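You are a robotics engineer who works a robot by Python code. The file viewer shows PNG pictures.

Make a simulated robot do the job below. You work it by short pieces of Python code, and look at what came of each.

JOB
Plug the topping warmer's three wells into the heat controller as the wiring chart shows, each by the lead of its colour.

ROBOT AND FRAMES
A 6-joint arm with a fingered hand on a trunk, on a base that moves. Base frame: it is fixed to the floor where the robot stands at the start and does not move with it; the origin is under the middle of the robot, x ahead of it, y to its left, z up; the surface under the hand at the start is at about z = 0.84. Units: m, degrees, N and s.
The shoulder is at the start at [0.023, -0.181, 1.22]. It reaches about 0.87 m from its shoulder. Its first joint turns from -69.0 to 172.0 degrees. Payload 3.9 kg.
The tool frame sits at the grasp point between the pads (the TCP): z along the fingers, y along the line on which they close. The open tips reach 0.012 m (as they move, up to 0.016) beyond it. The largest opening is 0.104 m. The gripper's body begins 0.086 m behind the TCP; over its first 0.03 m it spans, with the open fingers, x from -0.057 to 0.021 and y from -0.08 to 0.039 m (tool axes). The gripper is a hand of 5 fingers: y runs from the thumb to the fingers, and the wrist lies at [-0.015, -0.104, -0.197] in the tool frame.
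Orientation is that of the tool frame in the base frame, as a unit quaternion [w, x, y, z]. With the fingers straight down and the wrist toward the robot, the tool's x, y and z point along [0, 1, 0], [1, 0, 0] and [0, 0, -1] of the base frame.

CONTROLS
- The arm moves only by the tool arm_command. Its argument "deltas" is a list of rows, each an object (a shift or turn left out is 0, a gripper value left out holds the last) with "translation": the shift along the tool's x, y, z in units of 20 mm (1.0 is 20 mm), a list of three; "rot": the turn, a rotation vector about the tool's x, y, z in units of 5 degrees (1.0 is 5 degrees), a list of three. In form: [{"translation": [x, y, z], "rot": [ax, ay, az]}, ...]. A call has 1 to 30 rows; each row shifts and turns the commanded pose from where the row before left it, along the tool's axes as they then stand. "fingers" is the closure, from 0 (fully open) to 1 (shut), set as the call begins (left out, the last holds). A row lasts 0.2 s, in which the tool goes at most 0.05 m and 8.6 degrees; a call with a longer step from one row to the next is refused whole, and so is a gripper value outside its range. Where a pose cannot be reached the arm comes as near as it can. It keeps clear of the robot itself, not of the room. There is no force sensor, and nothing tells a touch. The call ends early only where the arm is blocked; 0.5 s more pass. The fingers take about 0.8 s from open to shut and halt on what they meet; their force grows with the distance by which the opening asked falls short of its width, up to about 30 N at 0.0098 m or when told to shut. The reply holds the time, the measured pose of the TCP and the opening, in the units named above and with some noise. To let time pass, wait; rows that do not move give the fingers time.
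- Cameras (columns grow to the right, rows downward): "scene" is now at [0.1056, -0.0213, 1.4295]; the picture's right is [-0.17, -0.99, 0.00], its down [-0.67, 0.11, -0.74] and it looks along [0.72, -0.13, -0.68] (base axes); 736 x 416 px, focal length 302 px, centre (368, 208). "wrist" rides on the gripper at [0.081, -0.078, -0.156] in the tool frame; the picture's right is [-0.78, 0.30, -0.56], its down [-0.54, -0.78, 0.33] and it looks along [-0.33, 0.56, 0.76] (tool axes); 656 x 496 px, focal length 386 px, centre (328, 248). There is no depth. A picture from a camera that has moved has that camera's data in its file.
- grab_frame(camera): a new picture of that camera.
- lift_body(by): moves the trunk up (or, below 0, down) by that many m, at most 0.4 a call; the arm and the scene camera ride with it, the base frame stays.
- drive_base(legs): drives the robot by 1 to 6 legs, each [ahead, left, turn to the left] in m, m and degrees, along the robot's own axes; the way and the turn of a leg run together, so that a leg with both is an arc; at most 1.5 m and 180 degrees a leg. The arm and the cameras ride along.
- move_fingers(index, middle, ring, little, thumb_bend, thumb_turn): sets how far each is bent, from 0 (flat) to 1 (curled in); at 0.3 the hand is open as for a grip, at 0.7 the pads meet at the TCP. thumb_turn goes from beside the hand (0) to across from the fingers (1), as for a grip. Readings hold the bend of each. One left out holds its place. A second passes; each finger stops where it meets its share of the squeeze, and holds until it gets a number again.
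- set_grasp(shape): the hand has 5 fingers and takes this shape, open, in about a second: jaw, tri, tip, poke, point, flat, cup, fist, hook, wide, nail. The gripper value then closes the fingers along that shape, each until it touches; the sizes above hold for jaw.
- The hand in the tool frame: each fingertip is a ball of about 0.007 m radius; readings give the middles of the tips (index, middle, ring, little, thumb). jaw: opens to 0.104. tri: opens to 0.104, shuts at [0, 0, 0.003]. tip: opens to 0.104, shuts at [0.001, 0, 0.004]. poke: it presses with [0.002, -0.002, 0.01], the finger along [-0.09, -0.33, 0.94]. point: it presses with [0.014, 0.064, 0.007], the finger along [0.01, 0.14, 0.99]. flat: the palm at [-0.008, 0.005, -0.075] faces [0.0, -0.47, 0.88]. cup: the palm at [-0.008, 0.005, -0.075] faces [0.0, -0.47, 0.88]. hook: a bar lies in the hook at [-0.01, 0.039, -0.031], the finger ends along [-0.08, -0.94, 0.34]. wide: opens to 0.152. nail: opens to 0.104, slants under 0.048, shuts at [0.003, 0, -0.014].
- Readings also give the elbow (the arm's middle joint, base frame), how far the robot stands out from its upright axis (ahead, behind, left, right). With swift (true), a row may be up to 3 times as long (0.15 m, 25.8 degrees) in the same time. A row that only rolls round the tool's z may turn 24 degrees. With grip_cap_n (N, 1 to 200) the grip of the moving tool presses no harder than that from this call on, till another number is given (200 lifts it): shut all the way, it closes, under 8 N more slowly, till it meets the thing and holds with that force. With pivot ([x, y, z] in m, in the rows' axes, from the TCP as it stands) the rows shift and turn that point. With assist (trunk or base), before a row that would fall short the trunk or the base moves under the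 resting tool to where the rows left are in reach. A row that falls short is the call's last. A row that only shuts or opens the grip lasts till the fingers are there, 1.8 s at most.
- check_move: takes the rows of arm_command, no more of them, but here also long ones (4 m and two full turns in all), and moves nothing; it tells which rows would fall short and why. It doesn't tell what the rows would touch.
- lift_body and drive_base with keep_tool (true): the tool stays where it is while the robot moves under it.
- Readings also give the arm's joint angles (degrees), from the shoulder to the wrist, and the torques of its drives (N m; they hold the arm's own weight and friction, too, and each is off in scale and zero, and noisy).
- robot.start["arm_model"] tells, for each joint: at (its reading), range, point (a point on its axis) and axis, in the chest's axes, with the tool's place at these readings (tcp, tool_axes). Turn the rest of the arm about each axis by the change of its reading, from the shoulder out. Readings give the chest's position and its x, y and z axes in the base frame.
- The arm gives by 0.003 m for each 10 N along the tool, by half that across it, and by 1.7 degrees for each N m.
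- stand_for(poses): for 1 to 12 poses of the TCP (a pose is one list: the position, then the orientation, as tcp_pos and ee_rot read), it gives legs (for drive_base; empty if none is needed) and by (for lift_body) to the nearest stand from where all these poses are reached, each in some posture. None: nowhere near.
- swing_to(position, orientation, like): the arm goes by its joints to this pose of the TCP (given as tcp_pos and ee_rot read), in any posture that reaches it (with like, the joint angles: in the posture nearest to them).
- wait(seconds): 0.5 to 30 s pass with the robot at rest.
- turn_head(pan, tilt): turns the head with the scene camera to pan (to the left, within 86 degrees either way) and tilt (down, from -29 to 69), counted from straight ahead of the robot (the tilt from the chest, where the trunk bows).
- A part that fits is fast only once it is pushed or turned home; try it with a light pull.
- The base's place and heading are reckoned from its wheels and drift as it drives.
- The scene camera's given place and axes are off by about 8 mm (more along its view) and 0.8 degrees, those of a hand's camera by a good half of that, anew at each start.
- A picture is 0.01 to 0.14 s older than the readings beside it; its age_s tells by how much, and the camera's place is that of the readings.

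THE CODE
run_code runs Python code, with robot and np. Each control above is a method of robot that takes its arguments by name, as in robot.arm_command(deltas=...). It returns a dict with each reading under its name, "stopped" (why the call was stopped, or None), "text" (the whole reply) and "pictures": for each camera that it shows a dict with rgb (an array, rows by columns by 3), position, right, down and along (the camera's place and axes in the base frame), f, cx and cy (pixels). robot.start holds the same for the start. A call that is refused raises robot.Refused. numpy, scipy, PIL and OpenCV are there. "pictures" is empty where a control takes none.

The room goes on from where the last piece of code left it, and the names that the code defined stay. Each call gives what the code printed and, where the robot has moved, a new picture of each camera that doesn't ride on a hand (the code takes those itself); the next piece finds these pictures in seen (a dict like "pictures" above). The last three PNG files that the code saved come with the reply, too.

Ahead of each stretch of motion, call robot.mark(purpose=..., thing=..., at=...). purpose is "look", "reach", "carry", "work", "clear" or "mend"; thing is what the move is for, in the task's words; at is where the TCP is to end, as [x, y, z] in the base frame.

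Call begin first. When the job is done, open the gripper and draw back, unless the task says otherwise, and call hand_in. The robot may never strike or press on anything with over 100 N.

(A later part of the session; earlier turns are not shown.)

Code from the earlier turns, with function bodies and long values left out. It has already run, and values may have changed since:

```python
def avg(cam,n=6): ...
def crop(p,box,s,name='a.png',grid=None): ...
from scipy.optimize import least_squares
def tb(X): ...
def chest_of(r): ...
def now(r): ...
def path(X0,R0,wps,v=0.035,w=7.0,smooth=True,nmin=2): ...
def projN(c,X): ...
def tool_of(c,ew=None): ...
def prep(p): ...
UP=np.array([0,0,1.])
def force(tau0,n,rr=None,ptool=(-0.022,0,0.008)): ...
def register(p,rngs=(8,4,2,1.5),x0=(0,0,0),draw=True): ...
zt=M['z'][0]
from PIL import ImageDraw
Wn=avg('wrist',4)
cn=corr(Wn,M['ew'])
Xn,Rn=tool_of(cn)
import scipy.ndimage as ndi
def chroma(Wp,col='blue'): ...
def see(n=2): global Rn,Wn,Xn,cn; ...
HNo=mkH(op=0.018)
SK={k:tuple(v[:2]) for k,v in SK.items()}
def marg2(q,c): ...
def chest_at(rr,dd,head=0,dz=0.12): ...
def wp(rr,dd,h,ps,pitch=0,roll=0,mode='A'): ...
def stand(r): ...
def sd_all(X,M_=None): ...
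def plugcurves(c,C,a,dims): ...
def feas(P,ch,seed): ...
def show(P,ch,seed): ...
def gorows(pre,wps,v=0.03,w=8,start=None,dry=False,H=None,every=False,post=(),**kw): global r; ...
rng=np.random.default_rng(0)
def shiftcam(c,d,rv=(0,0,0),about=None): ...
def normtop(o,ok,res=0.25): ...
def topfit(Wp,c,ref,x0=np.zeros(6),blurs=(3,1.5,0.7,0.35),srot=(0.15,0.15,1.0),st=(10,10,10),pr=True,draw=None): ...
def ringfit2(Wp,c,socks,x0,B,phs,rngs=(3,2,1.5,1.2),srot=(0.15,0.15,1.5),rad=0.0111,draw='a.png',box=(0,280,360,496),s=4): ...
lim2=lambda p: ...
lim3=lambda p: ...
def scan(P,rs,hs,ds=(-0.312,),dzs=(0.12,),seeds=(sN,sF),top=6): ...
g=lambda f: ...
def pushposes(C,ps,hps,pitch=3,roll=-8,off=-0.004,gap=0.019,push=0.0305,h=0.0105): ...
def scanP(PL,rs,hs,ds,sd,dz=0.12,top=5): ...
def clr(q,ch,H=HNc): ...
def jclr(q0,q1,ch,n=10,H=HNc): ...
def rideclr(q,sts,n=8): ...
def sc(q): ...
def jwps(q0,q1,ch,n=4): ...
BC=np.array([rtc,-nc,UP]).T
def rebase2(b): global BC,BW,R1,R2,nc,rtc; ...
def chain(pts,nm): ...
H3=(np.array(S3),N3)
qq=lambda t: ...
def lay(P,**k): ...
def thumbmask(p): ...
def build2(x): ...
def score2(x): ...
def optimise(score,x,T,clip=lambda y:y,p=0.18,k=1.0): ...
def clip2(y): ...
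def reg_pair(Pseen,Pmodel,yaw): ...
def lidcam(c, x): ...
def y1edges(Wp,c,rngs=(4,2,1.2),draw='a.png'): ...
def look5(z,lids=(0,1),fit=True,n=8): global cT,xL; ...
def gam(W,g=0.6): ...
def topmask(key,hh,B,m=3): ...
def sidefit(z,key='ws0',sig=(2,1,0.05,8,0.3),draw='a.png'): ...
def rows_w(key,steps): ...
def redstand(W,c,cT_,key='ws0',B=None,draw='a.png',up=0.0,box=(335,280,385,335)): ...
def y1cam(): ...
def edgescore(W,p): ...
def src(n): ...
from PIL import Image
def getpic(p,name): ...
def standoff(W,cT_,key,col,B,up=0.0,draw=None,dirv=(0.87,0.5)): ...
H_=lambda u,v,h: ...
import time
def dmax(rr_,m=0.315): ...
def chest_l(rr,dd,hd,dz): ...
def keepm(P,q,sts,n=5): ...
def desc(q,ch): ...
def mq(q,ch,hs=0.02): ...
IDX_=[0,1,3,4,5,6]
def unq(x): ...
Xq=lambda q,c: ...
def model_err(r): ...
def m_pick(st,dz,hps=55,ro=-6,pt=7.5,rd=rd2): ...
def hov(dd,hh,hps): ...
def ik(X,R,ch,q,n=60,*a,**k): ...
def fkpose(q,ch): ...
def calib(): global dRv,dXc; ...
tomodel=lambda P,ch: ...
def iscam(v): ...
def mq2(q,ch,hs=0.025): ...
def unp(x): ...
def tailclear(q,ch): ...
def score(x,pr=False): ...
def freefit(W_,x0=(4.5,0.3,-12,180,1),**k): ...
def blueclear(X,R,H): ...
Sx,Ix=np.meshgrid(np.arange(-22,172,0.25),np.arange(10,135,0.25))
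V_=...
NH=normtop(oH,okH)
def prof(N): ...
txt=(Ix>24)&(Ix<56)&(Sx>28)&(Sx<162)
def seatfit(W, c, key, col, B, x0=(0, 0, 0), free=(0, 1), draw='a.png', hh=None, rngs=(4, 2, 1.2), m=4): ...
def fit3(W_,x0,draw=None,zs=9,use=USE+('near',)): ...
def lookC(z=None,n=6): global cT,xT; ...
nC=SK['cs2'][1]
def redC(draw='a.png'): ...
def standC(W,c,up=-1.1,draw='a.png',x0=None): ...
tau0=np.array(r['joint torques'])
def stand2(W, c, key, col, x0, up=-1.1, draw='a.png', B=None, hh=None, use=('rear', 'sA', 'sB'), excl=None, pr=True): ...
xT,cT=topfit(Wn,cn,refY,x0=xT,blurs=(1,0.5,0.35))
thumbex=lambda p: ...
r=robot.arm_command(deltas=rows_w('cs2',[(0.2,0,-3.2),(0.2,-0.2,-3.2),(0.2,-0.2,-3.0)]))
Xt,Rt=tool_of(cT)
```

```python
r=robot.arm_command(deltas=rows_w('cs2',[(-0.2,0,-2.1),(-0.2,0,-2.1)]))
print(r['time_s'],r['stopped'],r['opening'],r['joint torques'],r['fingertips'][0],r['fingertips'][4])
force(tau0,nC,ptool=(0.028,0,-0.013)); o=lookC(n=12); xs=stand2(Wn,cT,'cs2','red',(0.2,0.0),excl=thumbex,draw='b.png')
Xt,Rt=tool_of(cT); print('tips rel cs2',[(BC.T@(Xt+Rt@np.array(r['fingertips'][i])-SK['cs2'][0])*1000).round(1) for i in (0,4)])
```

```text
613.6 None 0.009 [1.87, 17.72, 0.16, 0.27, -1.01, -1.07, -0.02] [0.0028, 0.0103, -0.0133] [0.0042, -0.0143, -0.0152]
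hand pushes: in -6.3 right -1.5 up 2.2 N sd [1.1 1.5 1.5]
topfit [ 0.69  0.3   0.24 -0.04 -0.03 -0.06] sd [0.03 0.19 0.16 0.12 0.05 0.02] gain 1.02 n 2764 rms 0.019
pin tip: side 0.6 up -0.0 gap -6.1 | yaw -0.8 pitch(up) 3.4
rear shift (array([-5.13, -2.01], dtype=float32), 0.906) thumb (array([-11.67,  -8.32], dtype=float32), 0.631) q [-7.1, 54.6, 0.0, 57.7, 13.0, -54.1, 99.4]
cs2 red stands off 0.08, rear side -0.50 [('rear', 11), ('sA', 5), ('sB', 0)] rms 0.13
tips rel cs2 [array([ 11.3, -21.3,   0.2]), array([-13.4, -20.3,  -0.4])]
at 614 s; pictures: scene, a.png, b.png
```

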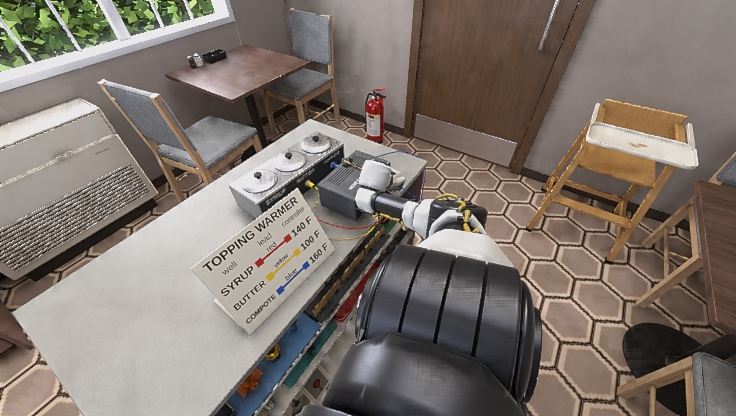

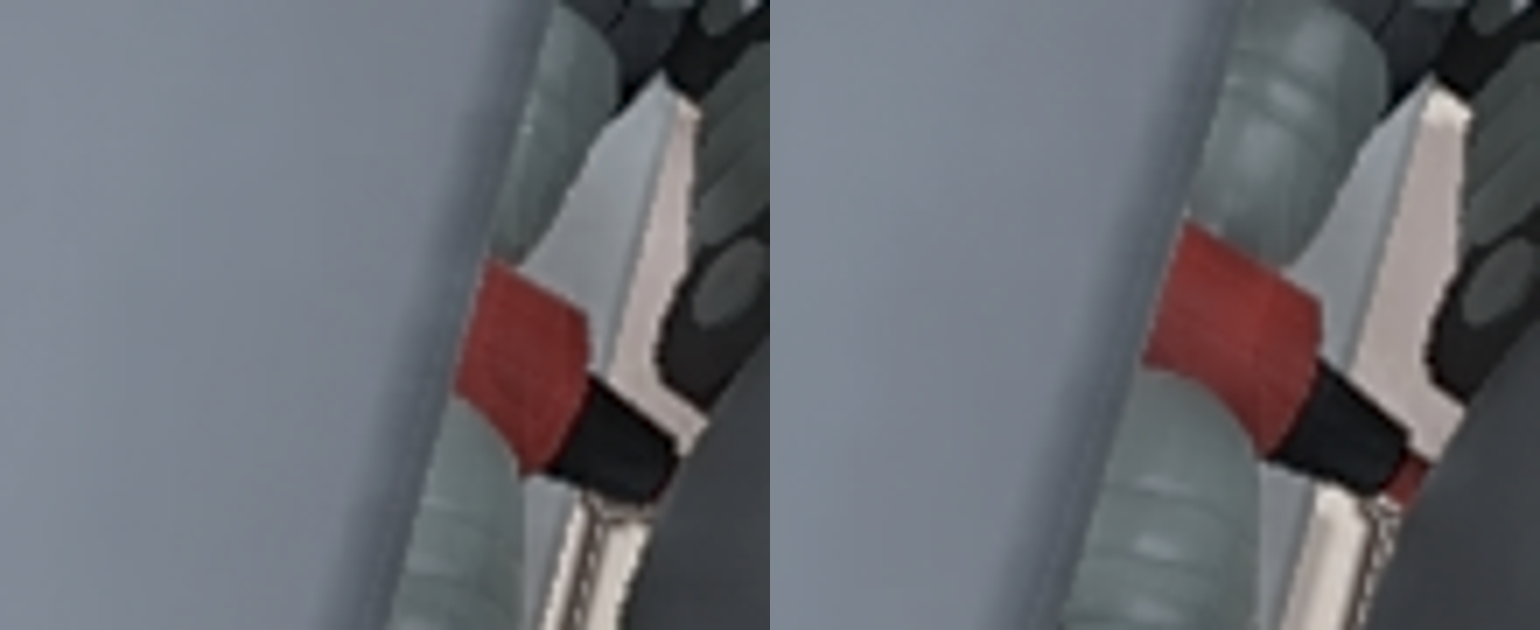

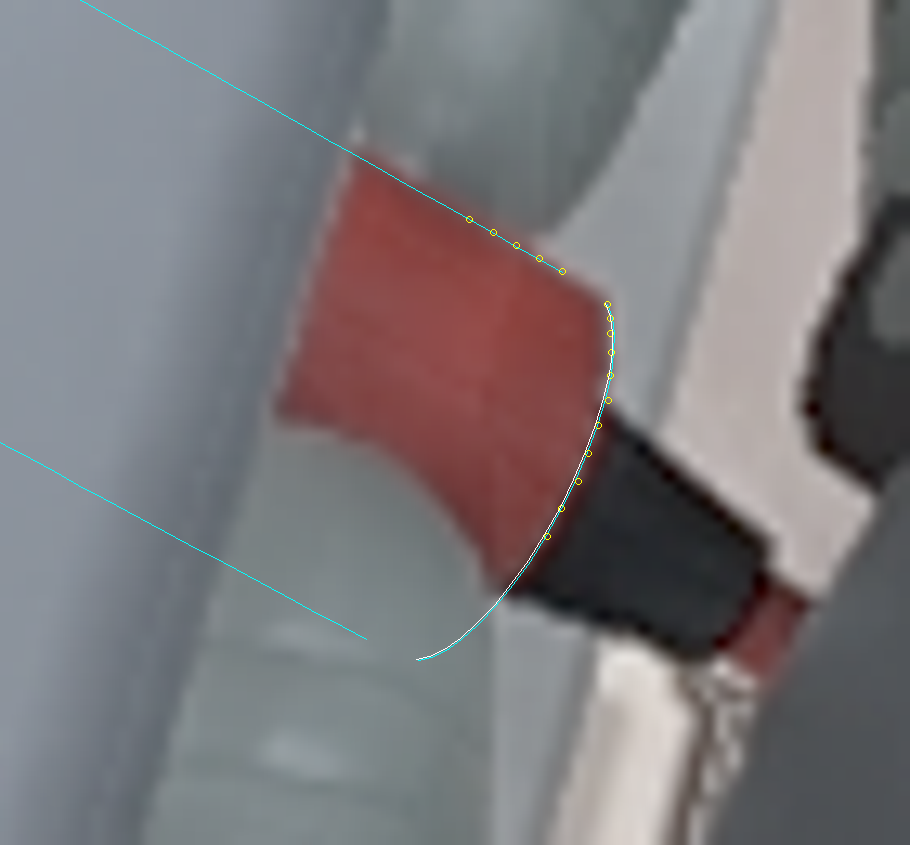

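```python
calib(); chN=chest_of(r); qN=np.array(r['joint angles'],float); Xc,Rc=now(r)
cam_p=Rn.T@(cn['position']-Xn); cam_R=Rn.T@np.array([cn['right'],cn['down'],cn['along']]).T
def camof(X,R):
    A=R@cam_R; return dict(position=X+R@cam_p,right=A[:,0],down=A[:,1],along=A[:,2],f=cn['f'],cx=cn['cx'],cy=cn['cy'])
PL=np.array([SK[k][0]+SK[k][1]*0.014 for k in ('ws0','ws1','ws2','cs0','cs2','cs3')])
def visible(X,R):
    c=camof(X,R); uv=projN(c,PL); m=np.minimum.reduce([uv[:,0]-15,640-uv[:,0],uv[:,1]-15,480-uv[:,1],np.maximum(280-uv[:,0],150-uv[:,1])])
    occ=[]
    for p in PL:
        t=np.linspace(0.06,1,30)[:,None]; o=sd_all(p+(c['position']-p)*t); occ.append(min(o[k].min() for k in ('ctrl','chart','warmer')))
    return m.min(),min(occ),uv.round().astype(int).tolist()
L=[]
for rr_ in (0.1,0.16,0.22,0.28):
  for dd in (-0.04,-0.09,-0.14,-0.2):
    for h in (0.16,0.21,0.26):
      for ps_ in (-70,-50,-30,-10):
        for pt,ro in ((5,6),(15,6),(25,6),(15,20),(5,20)):
            P=wp(rr_,dd,h,ps_,pt,ro); v=visible(*P)
            if v[0]>10 and v[1]>0.002:
                f=feas(P,chN,qN)
                if f and f[0]>0.8: L.append((round(np.abs(f[1]-qN).sum()),round(v[0]),round(v[1],3),rr_,dd,h,ps_,pt,ro,f[1].tolist()))
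L.sort(); print(len(L)); [print(l) for l in L[:12]]
```

```text
model offset [-0.6  2.5  3.8]
0
at 614 s; pictures: none, as the robot has not moved
```

```python
L=[]
for rr_ in (0.04,0.1,0.16,0.22,0.28):
  for dd in (0.02,-0.04,-0.09,-0.14,-0.2):
    for h in (0.16,0.21,0.26,0.32):
      for ps_ in (-70,-50,-30,-10,10):
        for pt,ro in ((5,6),(15,6),(25,6),(15,20),(5,20),(15,-10)):
            P=wp(rr_,dd,h,ps_,pt,ro); v=visible(*P)
            if v[0]>10 and v[1]>0.002: L.append((P,v,(rr_,dd,h,ps_,pt,ro)))
print(len(L)); L2=[]
for P,v,k in L:
    q,e,_=ik(*P,chN,qN,40)
    if e<1: L2.append((round(float(marg2(q,0.05)),2),round(v[0]),round(v[1],3),k,q.round().astype(int).tolist()))
L2.sort(key=lambda k:-k[0]); print(len(L2)); [print(l) for l in L2[:12]]
for k in [(0.2,-0.1,0.2,-10,10,6),(0.2,-0.1,0.2,-50,10,6)]: print(k,visible(*wp(*k)),show(wp(*k),chN,qN))
```

```text
3
0
(0.2, -0.1, 0.2, -10, 10, 6) (np.float64(-638.8355140139843), np.float64(0.0032449599265194987), [[-624, 214], [-224, 113], [-23, 62], [66, 297], [161, 216], [195, 185]]) x138
(0.2, -0.1, 0.2, -50, 10, 6) (np.float64(-44.176089640350085), np.float64(-0.00668231560165302), [[-29, 36], [127, 65], [239, 86], [176, 236], [278, 226], [318, 222]]) x185
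at 614 s; pictures: none, as the robot has not moved
```

```python
stN=np.array(stand(r),float); print(stN,qN)
def vis2(X,R):
    c=camof(X,R); dep=(PL-c['position'])@c['along']
    if dep.min()<0.05: return -999,-1,None
    uv=projN(c,PL); m=np.minimum.reduce([uv[:,0]-25,630-uv[:,0],uv[:,1]-25,470-uv[:,1],np.maximum(275-uv[:,0],145-uv[:,1])])
    if m.min()<-60: return m.min(),-0.01,uv
    t=np.linspace(0.05,0.6,16)[:,None]; Pp=np.vstack([p+(c['position']-p)*t for p in PL]); o=sd_all(Pp)
    return m.min(),min(o[k].min() for k in ('ctrl','chart','warmer')),uv
def sc(x,pr=False):
    q=np.zeros(7); q[IDX_]=x[:6]; st=stN+x[6:9]*[0.01,0.01,1]*USEB
    if st[1]>-0.33: return (-99,)
    c=chest_at(*st) if USEB else chN; X,R=fkpose(q,c); m,oc,uv=vis2(X,R); cl=clr(q,c,HNo)[0]
    s=min(0,m)/30+min(0,oc-0.003)/0.004+min(0,marg2(q,0.1)-1)*2+min(0,cl-0.09)/0.02-0.012*np.linalg.norm(q-qN)-3*np.linalg.norm((st-stN)[:2])-0.015*abs(st[2]-stN[2])
    if pr: print(q.round(),st.round(3),desc(q,c),round(m),round(oc,3),None if uv is None else uv.round().astype(int).tolist())
    return (round(s,3),)
RES=[]
for USEB in (0,1):
    best_=None; t0=time.time()
    while time.time()-t0<12:
        x=np.r_[qN[IDX_]+rng.normal(size=6)*[30,20,20,35,25,40],rng.normal(size=3)*[12,10,15]]; s=sc(x)
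        if best_ is None or s>best_[0]: best_=(s,x)
    sg_=np.r_[np.ones(6)*4,2,2,3]; x=optimise(sc,best_[1],25,p=0.35); sc(x,True); RES.append(x)
```

```text
[-0.433 -0.37  10.8  ] [ -7.1  54.6   0.   57.7  13.  -54.1  99.4]
start (np.float64(-5.065),)
6848 (np.float64(-0.95),)
[  41.   70.    0.   39.   44. -101.   85.] [-0.433 -0.37  10.8  ] ([0.276, 0.046], np.float64(0.261), np.float64(33.0), (0.147, 'index', 'ctrl')) 0 0.007 [[28, 470], [30, 343], [32, 203], [273, 323], [274, 229], [275, 179]]
start (np.float64(-3.389),)
7031 (np.float64(-1.055),)
[ 13.  69.   0.  79.  59. -87. 113.] [-0.439 -0.391 -1.619] ([0.229, 0.004], np.float64(0.229), np.float64(35.0), (0.129, 'index', 'ctrl')) 0 0.015 [[26, 469], [30, 331], [34, 191], [275, 315], [271, 209], [269, 155]]
at 614 s; pictures: none, as the robot has not moved
```

```python
USEB=0
def sc2(x,pr=False):
    q=np.zeros(7); q[IDX_]=x[:6]; X,R=fkpose(q,chN); c=camof(X,R); m,oc,uv=vis2(X,R)
    if uv is None: return (-99,)
    m=min(m,(262-uv[3:,0]).min()); cl=clr(q,chN,H3)[0]
    s=min(0,m)/30+min(0,oc-0.008)/0.004+min(0,marg2(q,0.1)-1)*2+min(0,cl-0.12)/0.02-0.008*np.linalg.norm(q-qN)
    if pr: print(q.round(),desc(q,chN),round(m),round(oc,3),uv.round().astype(int).tolist(),tb(c['position']),c['position'][2]-zt)
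    return (round(s,3),)
sg_=np.ones(6)*2.5; x=optimise(sc2,RES[0][:6],20,p=0.4); sc2(x,True); qE=np.zeros(7); qE[IDX_]=x
P1=(Xc-0.022*Rc[:,2]+nC*0.008,Rc); P2=(Xc+UP*0.06+nC*0.028,Rc)
q2_=ik(*P2,chN,qN,60)[0]; print(q2_.round())
WE1=[P1]; WE2=[fkpose(q2_*0.8+qE*0.2,chN)]+jwps(q2_*0.8+qE*0.2,qE,chN,3)
gorows([],WE1+WE2,v=0.03,w=7,dry=True,H=HNo,every=True)
```

```text
start (np.float64(-1.404),)
5779 (np.float64(-0.87),)
[  42.   71.    0.   37.   44. -102.   84.] ([0.281, 0.036], np.float64(0.271), np.float64(34.0), (0.158, 'index', 'ctrl')) -1 0.008 [[27, 465], [26, 343], [24, 207], [263, 321], [263, 229], [263, 180]] [0.3378 0.0882] 0.4340076386730689
[-37.  75.   0.  77.  31. -54. 120.]
0 [0.285 0.032] 0.025 -1 [ -7  55   0  58  13 -54  99] (0.059, 'ctrl', 'j7') (9, 'thumb', 'ctrl') 0.1
1 [0.283 0.025] 0.035 -1 [-12  58   0  63  16 -55 103] (0.071, 'ctrl', 'j7') (16, 'thumb', 'ctrl') 0.0
2 [0.283 0.021] 0.055 0 [-19  63   0  68  21 -57 108] (0.089, 'ctrl', 'j7') (20, 'thumb', 'ctrl') 0.1
3 [0.291 0.024] 0.081 2 [-21  67   0  70  25 -60 111] (0.109, 'ctrl', 'j7') (15, 'thumb', 'ctrl') 0.0
4 [0.303 0.029] 0.107 5 [-21  71   0  70  29 -62 112] (0.13, 'ctrl', 'j7') (20, 'thumb', 'ctrl') 0.0
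5 [0.315 0.033] 0.133 8 [-21  74   0  69  33 -64 113] (0.152, 'ctrl', 'bracket') (42, 'thumb', 'ctrl') 0.0
6 [0.328 0.035] 0.161 14 [-14  76   0  66  38 -68 110] (0.172, 'chart', 'bracket') (71, 'thumb', 'ctrl') 0.0
7 [0.338 0.036] 0.187 19 [ -3  74   0  60  37 -75 104] (0.192, 'chart', 'bracket') (98, 'thumb', 'ctrl') 0.0
8 [0.337 0.035] 0.205 24 [  6  73   0  56  39 -80 100] (0.217, 'chart', 'bracket') (119, 'index', 'ctrl') 0.0
9 [0.331 0.033] 0.218 28 [ 14  73   0  52  40 -85  96] (0.243, 'chart', 'bracket') (131, 'index', 'ctrl') 0.0
10 [0.323 0.031] 0.23 32 [ 22  72   0  48  41 -90  93] (0.267, 'chart', 'bracket') (141, 'index', 'ctrl') 0.0
11 [0.311 0.03 ] 0.241 32 [ 29  72   0  44  42 -93  89] (0.285, 'ctrl', 'j7') (149, 'index', 'ctrl') 0.0
12 [0.296 0.033] 0.251 33 [ 37  71   0  40  42 -97  86] (0.296, 'ctrl', 'j7') (155, 'index', 'ctrl') 0.0
13 [0.281 0.036] 0.257 33 [  41   71    0   38   43 -101   84] (0.302, 'ctrl', 'j7') (158, 'index', 'ctrl') 0.0
14 [0.273 0.037] 0.261 33 [  43   71    0   37   44 -102   84] (0.304, 'ctrl', 'j7') (158, 'index', 'ctrl') 0.0
n 14 err 0.1 arm (0.059, 'ctrl', 'j7', 0) hand (9, 'thumb', 'ctrl', 0) 
 qmin [ -21.   55.    0.   37.   13. -102.   84.] qmax [ 43.  76.   0.  70.  44. -54. 113.] dq 12.0
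every row is in reach
at 614 s; pictures: scene
```

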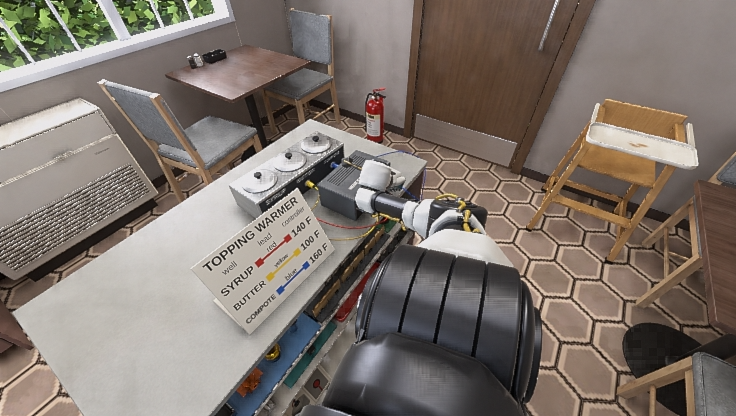

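```python
P1=(Xc-0.024*Rc[:,2]+nC*0.012,Rc); q1_=ik(*P1,chN,qN,60)[0]
WE2=[(X+nC*b_,R) for (X,R),b_ in zip(jwps(q1_,qE,chN,4),(0.012,0.008,0.003,0))]
gorows([],[P1]+WE2,v=0.03,w=7,dry=True,H=HNo,every=True)
XX,RR=path(Xc,Rc,[P1]+WE2,v=0.012,w=4)
print([blueclear(X,R,HNo)[0] for X,R in zip(XX[:10],RR[:10])])
```

```text
0 [0.285 0.032] 0.025 -1 [ -7  55   0  58  13 -54  99] (0.059, 'ctrl', 'j7') (9, 'thumb', 'ctrl') 0.1
1 [0.283 0.023] 0.035 -1 [-13  58   0  63  16 -55 103] (0.072, 'ctrl', 'j7') (18, 'thumb', 'ctrl') 0.0
2 [0.283 0.017] 0.055 0 [-21  64   0  69  22 -57 109] (0.091, 'ctrl', 'j7') (24, 'thumb', 'ctrl') 0.0
3 [0.296 0.021] 0.08 4 [-19  67   0  68  27 -61 110] (0.11, 'ctrl', 'j7') (17, 'thumb', 'ctrl') 0.0
4 [0.312 0.026] 0.106 9 [-14  68   0  65  30 -65 107] (0.131, 'ctrl', 'j7') (21, 'thumb', 'ctrl') 0.0
5 [0.318 0.03 ] 0.133 14 [ -9  70   0  63  36 -70 105] (0.16, 'ctrl', 'j7') (45, 'thumb', 'ctrl') 0.0
6 [0.321 0.034] 0.16 20 [  1  70   0  58  38 -76 101] (0.181, 'chart', 'bracket') (75, 'thumb', 'ctrl') 0.0
7 [0.319 0.037] 0.183 25 [ 10  70   0  54  40 -82  97] (0.21, 'chart', 'bracket') (96, 'index', 'ctrl') 0.0
8 [0.311 0.037] 0.203 28 [ 18  71   0  50  42 -87  93] (0.24, 'chart', 'bracket') (113, 'index', 'ctrl') 0.0
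9 [0.302 0.038] 0.222 31 [ 27  70   0  45  42 -92  90] (0.266, 'ctrl', 'j7') (130, 'index', 'ctrl') 0.0
10 [0.291 0.038] 0.24 32 [ 35  70   0  41  42 -97  86] (0.285, 'ctrl', 'j7') (145, 'index', 'ctrl') 0.0
11 [0.279 0.038] 0.254 33 [  41   71    0   38   43 -100   84] (0.299, 'ctrl', 'j7') (154, 'index', 'ctrl') 0.0
12 [0.273 0.037] 0.261 33 [  42   71    0   37   44 -102   84] (0.304, 'ctrl', 'j7') (158, 'index', 'ctrl') 0.0
n 12 err 0.1 arm (0.059, 'ctrl', 'j7', 0) hand (9, 'thumb', 'ctrl', 0) 
 qmin [ -21.   55.    0.   37.   13. -102.   84.] qmax [ 42.  71.   0.  69.  44. -54. 110.] dq 10.0
every row is in reach
[np.float64(2.4), np.float64(6.0), np.float64(13.4), np.float64(22.8), np.float64(30.9), np.float64(37.3), np.float64(43.5), np.float64(51.2), np.float64(60.6), np.float64(70.9)]
at 614 s; pictures: scene
```

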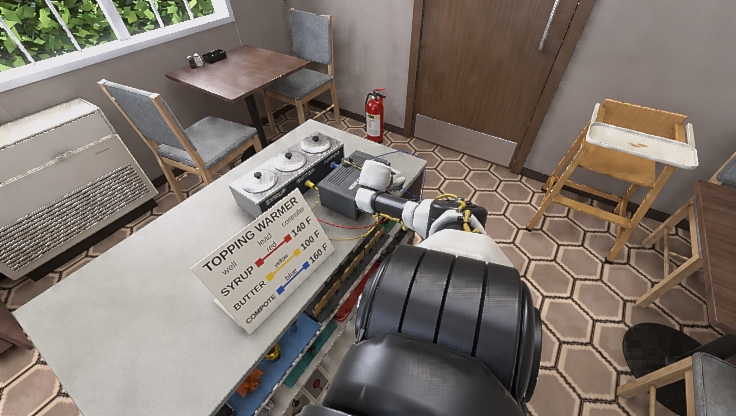

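```python
robot.mark(purpose='clear',thing='red plug in the 140 F socket',at=list(map(float,WE2[-1][0])))
r=robot.arm_command(deltas=rows_w('cs2',[(0,0,1.5)])+[{},{}],fingers=0.77)
print(r['time_s'],r['opening'],r['fingertips'][0],r['fingertips'][4])
assert r['opening']>0.02
gorows([],[P1]+WE2[:2],v=0.028,w=7,H=HNo)
gorows([],WE2[2:],v=0.03,w=7,H=H3,fingers=0.0)
see(12); print(r['opening'],r['joint angles'])
crop(Wn,(0,0,656,496),2,'a.png'); VZ=(Wn,cn)
```

```text
614.7 0.0249 [0.0022, 0.0187, -0.0141] [0.0035, -0.0201, -0.015]
n 8 err 0.0 arm (0.059, 'ctrl', 'j7', 0) hand (10, 'thumb', 'ctrl', 0) 
 qmin [-19.  54.   0.  55.  13. -78.  98.] qmax [  7.  69.   0.  69.  36. -54. 109.] dq 8.0
{'stopped': None, 'time_s': 617.5, 'tcp_pos': [0.9956, 0.0352, 1.0097], 'ee_rot': [-0.076, 0.32, 0.944, -0.022], 'opening': 0.0248, 'bend': [0.71, 0.93, 0.95, 0.96, 0.5, 1.0], 'joint angles': [2.2, 70.9, 0.0, 57.8, 39.4, -78.0, 100.6], 'joint torques': [5.05, 19.81, 0.29, 1.08, -1.46, -0.05, -0.01], 'chest position': [1.2115, -0.7973, 1.34]}
!! ["joints allow a turn about the tool's z of: [10.0, 0.0]"]
 err mm [ 0.9 -1.8  0.8] deg [-0.26 -0.17  0.14]
n 7 err 0.0 arm (0.187, 'chart', 'bracket', 0) hand (67, 'index', 'ctrl', 0) 
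 qmin [   5.   69.    0.   34.   37. -102.   82.] qmax [ 48.  70.   0.  56.  40. -79.  99.] dq 10.0
{'stopped': None, 'time_s': 619.5, 'tcp_pos': [0.9786, -0.0061, 1.105], 'ee_rot': [-0.13, 0.398, 0.865, -0.276], 'opening': 0.0944, 'bend': [0.33, 0.93, 0.95, 0.96, 0.34, 0.97], 'joint angles': [44.7, 70.3, 0.0, 36.2, 41.8, -102.1, 83.2], 'joint torques': [6.07, 14.43, 0.18, 3.55, -0.98, 0.02, 0.0], 'chest position': [1.2097, -0.7953, 1.3414]}
!! ["joints allow a turn about the tool's z of: [0.0, 0.0]"]
 err mm [-1.   2.7  2.1] deg [ 0.29  0.11 -0.05]
0.0944 [44.7, 70.3, 0.0, 36.2, 41.8, -102.1, 83.2]
at 622 s; pictures: scene, a.png
```

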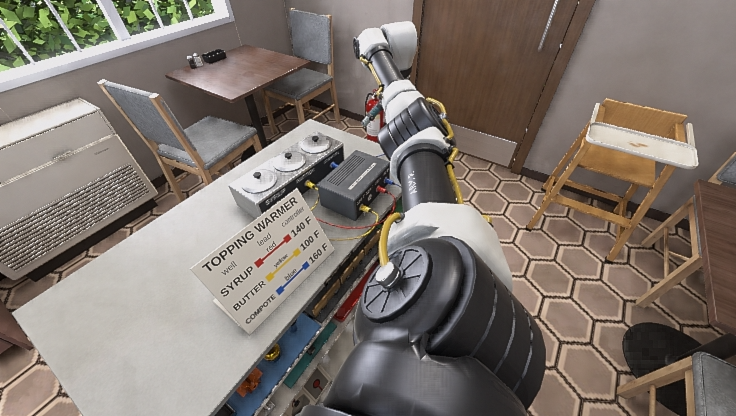

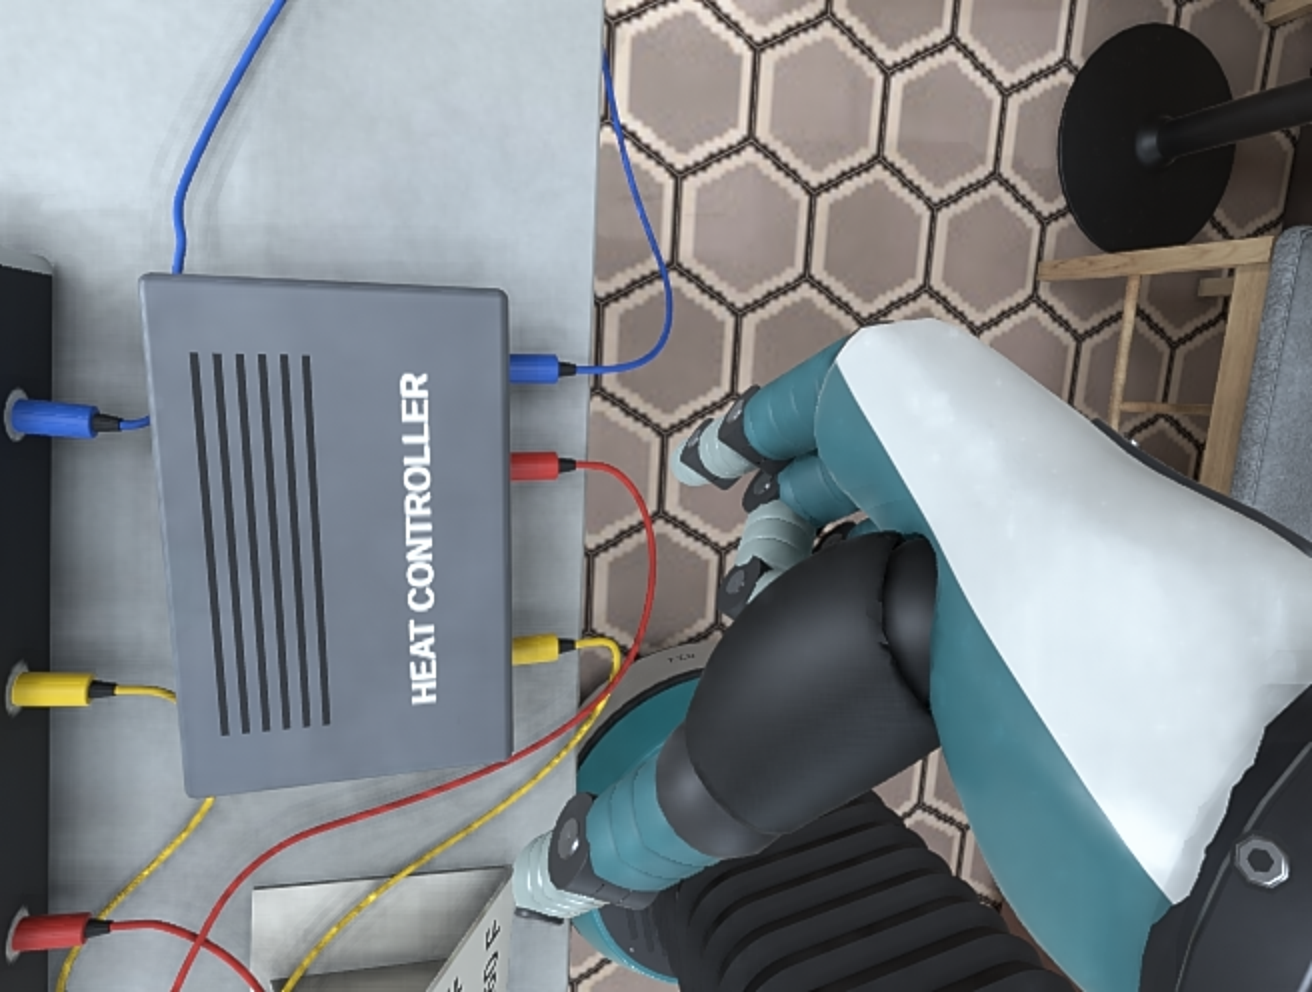

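```python
see(16)
TZ=np.where(Ix>70,V_*1.1,np.clip(NH,0,1.2)*txt); okZ=(Ix>70)|txt
xZ,cZ=topfit(Wn,cn,(Sx,Ix,TZ,okZ),x0=np.zeros(6),blurs=(4,2,1.2))
for k,col in (('cs0','yellow'),('cs2','red'),('cs3','blue')):
    stand2(Wn,cZ,k,col,(0,0),draw=None)
big=Image.new('RGB',(1440,800))
for i,k in enumerate(('ws0','ws1','ws2','cs0','cs2','cs3')):
    u=projN(cZ,(SK[k][0]+SK[k][1]*0.018)[None])[0]; u0=max(0,int(u[0])-30); v0=int(u[1])-25
    big.paste(Image.fromarray((255*(Wn['rgb']/255.)**0.7).astype(np.uint8)).crop((u0,v0,u0+60,v0+50)).resize((480,400),Image.BICUBIC),((i%3)*480,(i//3)*400))
big.save('a.png')
Ps=avg('scene',12); crop(Ps,(180,120,420,345),6,'b.png'); register(Ps,draw=False)
```

```text
topfit [ 0.9  -0.15  1.07 -0.01 -0.02 -0.13] sd [0.82 0.84 0.46 0.14 0.13 0.04] gain 0.94 n 2502 rms 0.029
cs0 yellow stands off 0.01, rear side 0.33 [('rear', 19), ('sA', 9), ('sB', 9)] rms 0.14
cs2 red stands off -0.13, rear side 0.39 [('rear', 19), ('sA', 9), ('sB', 9)] rms 0.14
cs3 blue stands off -0.15, rear side 0.27 [('rear', 19), ('sA', 9), ('sB', 9)] rms 0.12
offset [ 1.09  4.88  0.39 -0.04  0.02 -0.36] inliers 186/225 med 0.26
at 631 s; pictures: a.png, b.png
```

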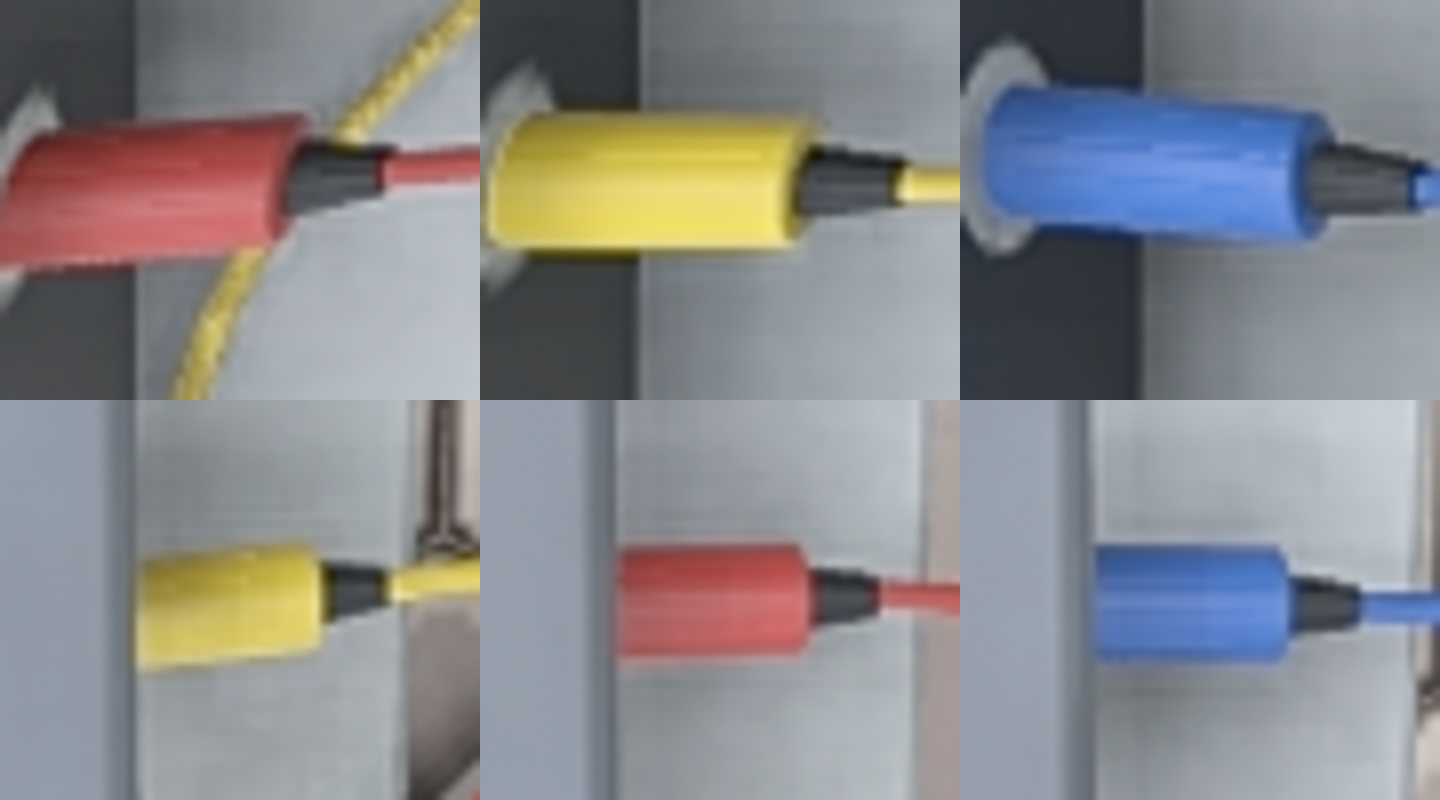

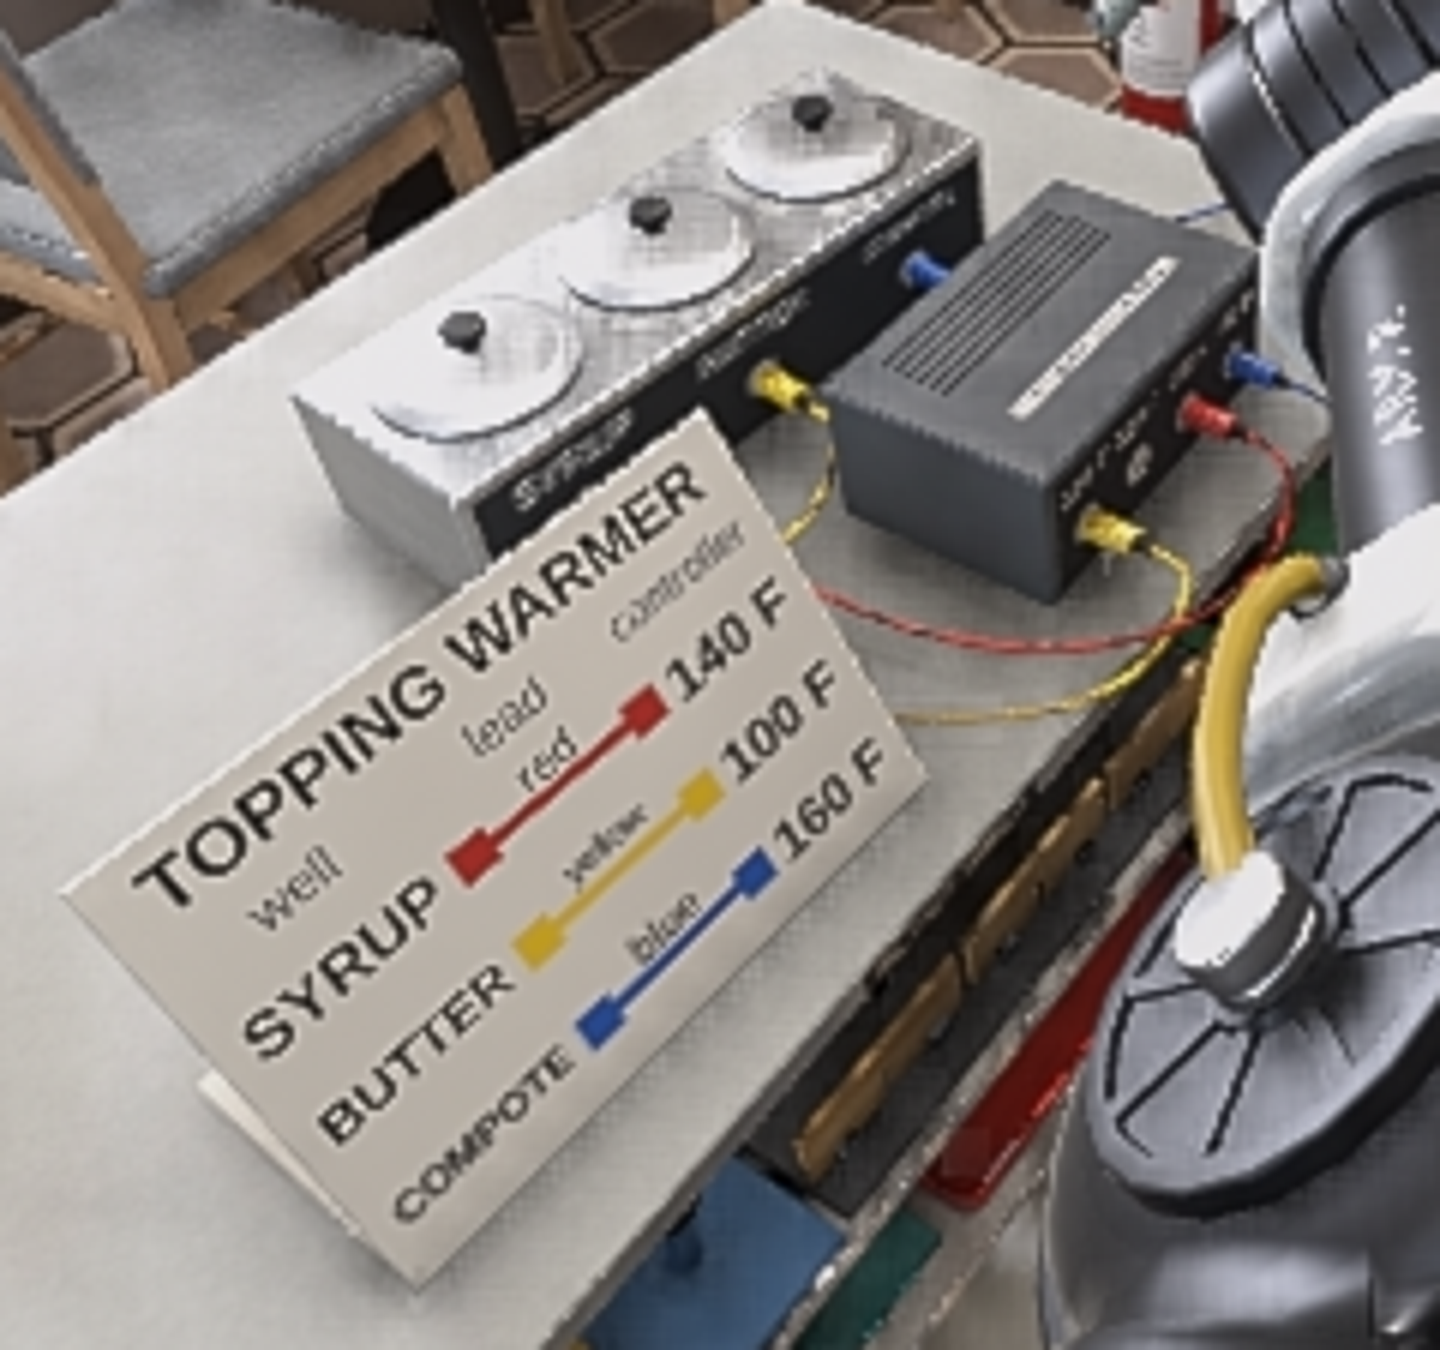

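```python
W1=Wn; see(16)
d=np.abs(Wn['rgb'].astype(int)-VZ[0]['rgb'].astype(int)).max(-1); Image.fromarray(np.clip(d*6,0,255).astype(np.uint8)).resize((1312,992)).save('b.png')
BW=np.array([np.cross(-SK['ws0'][1],UP),-SK['ws0'][1],UP]).T
phs=[np.radians(np.r_[np.arange(-50,21,7),np.arange(150,200,7)])]*3
xW,cW_=ringfit2(Wn,cZ,['ws0','ws1','ws2'],np.zeros(6),BW,phs,rngs=(3,2,1.5,1.0),draw='a.png',box=(0,180,90,496),s=4)
for k,col in (('ws0','red'),('ws1','yellow'),('ws2','blue')):
    S,n=SK[k]; im=prep(Wn); x=np.zeros(2); dm=np.r_[7.35,14,0.05,2.7,10]
    cv=lambda x:plugcurves(cW_,S+n*(0.014+x[0]/1000)+BW[:,0]*x[1]/1000-UP*0.0005,-n,dm)
    ch=ndi.gaussian_filter(chroma(Wn,col),0.4); ax=lambda t:projN(cW_,np.array([S+n*s_/1000+UP*0.0068 for s_ in t]))
    t=np.arange(-8,45,0.1); p=ax(t); v=ndi.map_coordinates(ch,(p-0.5).T[::-1],order=1); hi=np.median(v[(t>8)&(t<20)])
    f=t[np.where((v>hi*0.5)&(t<10))[0][0]]; print(k,col,'top line of the body starts %.1f mm from the ring plane'%f)
```

```text
ringfit [ 2.47  3.82 -1.35  0.05 -0.06  1.4 ] sd [1.1  1.21 1.05 0.16 0.15 0.08] rms 0.35
ws0 red top line of the body starts -0.1 mm from the ring plane
ws1 yellow top line of the body starts -0.9 mm from the ring plane
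ws2 blue top line of the body starts -1.8 mm from the ring plane
at 636 s; pictures: b.png, a.png
```

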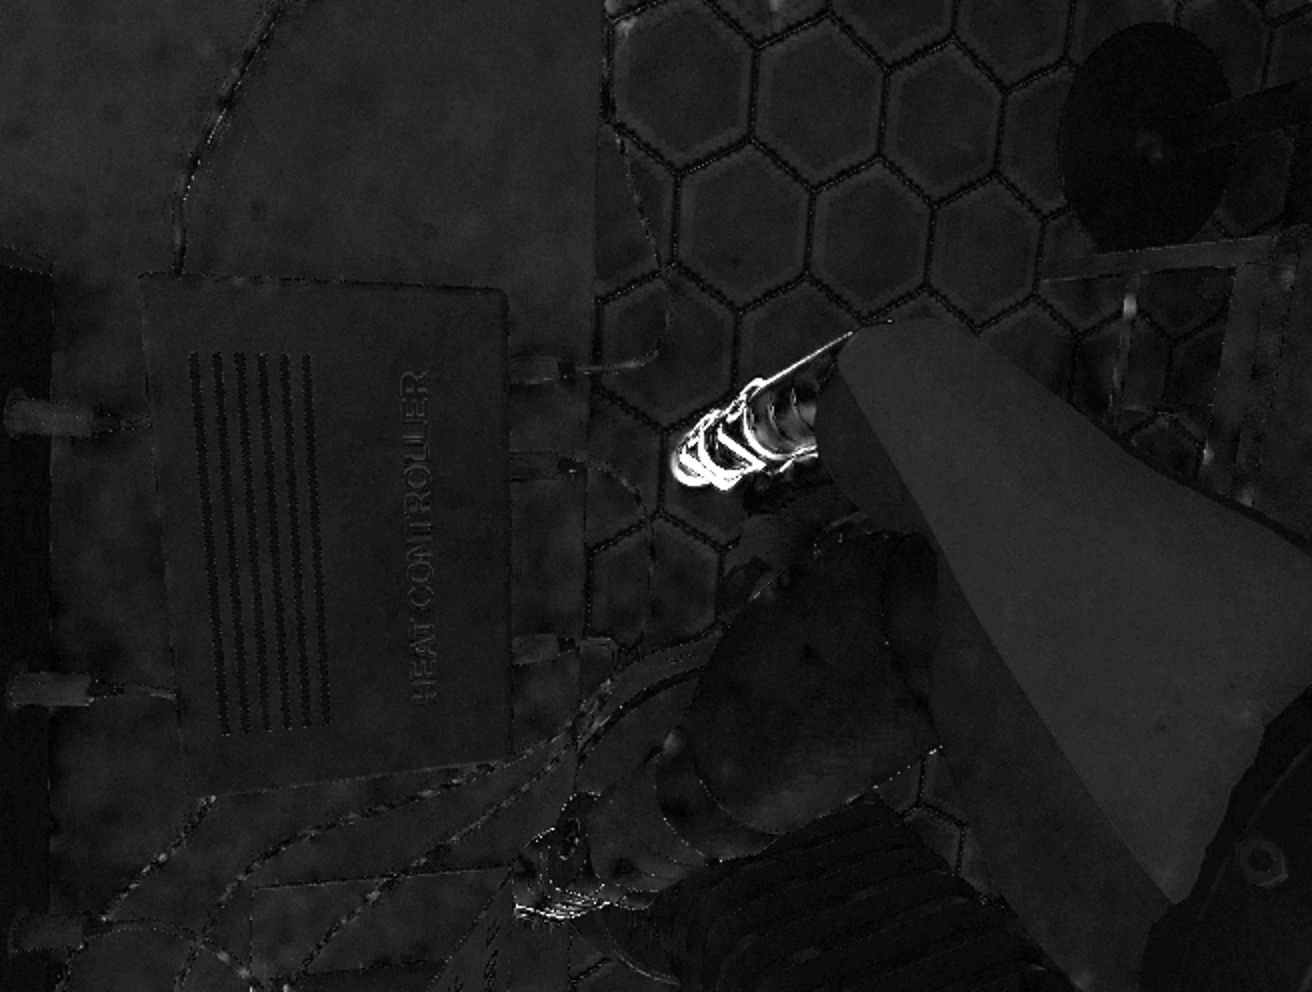

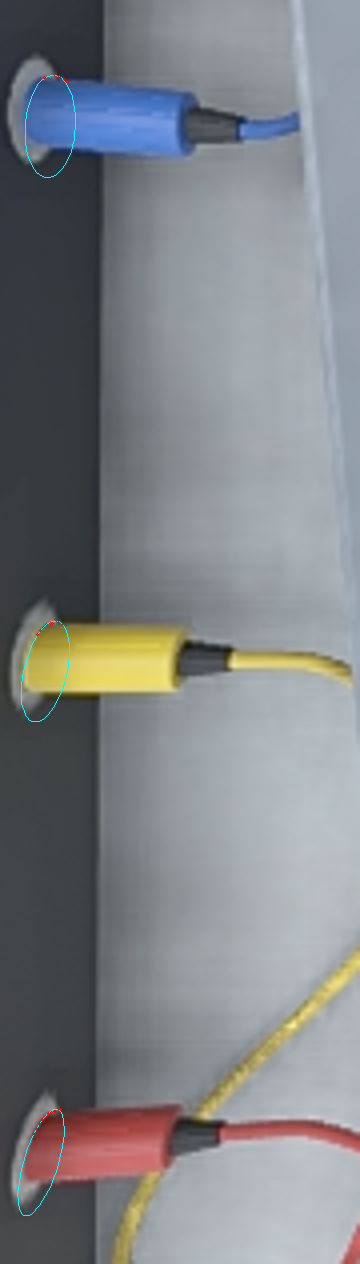

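```python
cmW=lambda x:shiftcam(cZ,BW@x[:3]/1000,BW@x[3:6],about=np.array(cZ['position']))
tg=np.array([[9.5,466.2],[9.0,344.0],[8.25,207.2]]); SS=np.array([SK[k][0] for k in ('ws0','ws1','ws2')])
x0=least_squares(lambda y:np.r_[(projN(cmW(np.r_[y[:3],0,0,y[3]]),SS)-tg).ravel()/0.5,y[2]/1.0],np.zeros(4)+1e-3).x; x0=np.r_[x0[:3],0,0,x0[3]]; print(x0.round(2))
phs=[np.radians(np.arange(-25,206,8))]*3
xW,cW_=ringfit2(Wn,cZ,['ws0','ws1','ws2'],x0,BW,phs,rngs=(1.5,1.2,1.0),draw='a.png',box=(0,180,90,496),s=4)
im=prep(Wn); dm=np.r_[7.35,14,0.05,2.7,10]; big=Image.new('RGB',(1500,460))
for i,(k,col) in enumerate((('ws0','red'),('ws1','yellow'),('ws2','blue'))):
    S,n=SK[k]; ch=ndi.gaussian_filter(chroma(Wn,col),0.3)
    t=np.arange(-8,20,0.1); p=projN(cW_,np.array([S+n*s_/1000+UP*0.0070 for s_ in t])); v=ndi.map_coordinates(ch,(p-0.5).T[::-1],order=1); hi=np.median(v[t>8])
    print(k,col,'body starts %.1f mm from the ring plane'%t[np.where(v>hi*0.5)[0][0]])
    u=projN(cW_,S[None])[0]; v0=int(u[1])-23; I2=Image.fromarray((255*(Wn['rgb']/255.)**0.6).astype(np.uint8)).crop((0,v0,50,v0+46)).resize((500,460),Image.BICUBIC); d=ImageDraw.Draw(I2); ph=np.linspace(0,2*np.pi,40)
    for rad,off,cc in ((0.0111,0,'cyan'),(0.0073,0,'white'),(0.0073,0.028,'white')):
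        d.line([tuple(w) for w in (projN(cW_,S+n*off+rad*(np.outer(np.cos(ph),BW[:,0])+np.outer(np.sin(ph),UP)))-[0,v0])*10],fill=cc)
    big.paste(I2,(i*500,0))
big.save('b.png')
```

```text
[-1.95 -0.13  0.07  0.    0.    0.84]
ringfit [-1.05  0.55 -0.32 -0.    0.02  1.04] sd [0.85 1.04 0.79 0.14 0.11 0.05] rms 0.17
ws0 red body starts 0.9 mm from the ring plane
ws1 yellow body starts 0.9 mm from the ring plane
ws2 blue body starts 1.0 mm from the ring plane
at 636 s; pictures: a.png, b.png
```

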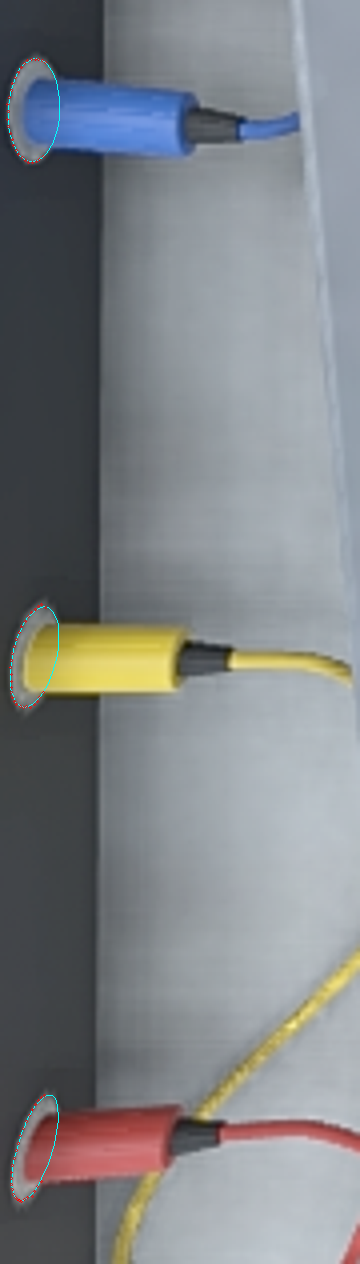

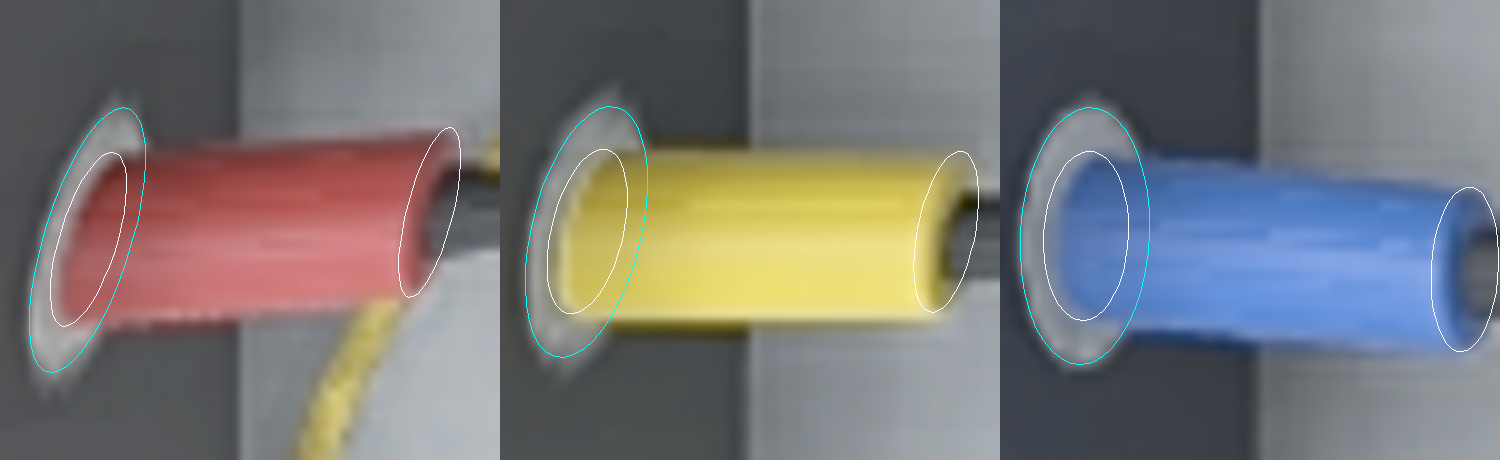

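Request:
hand_in()

```text
Handed in.
```

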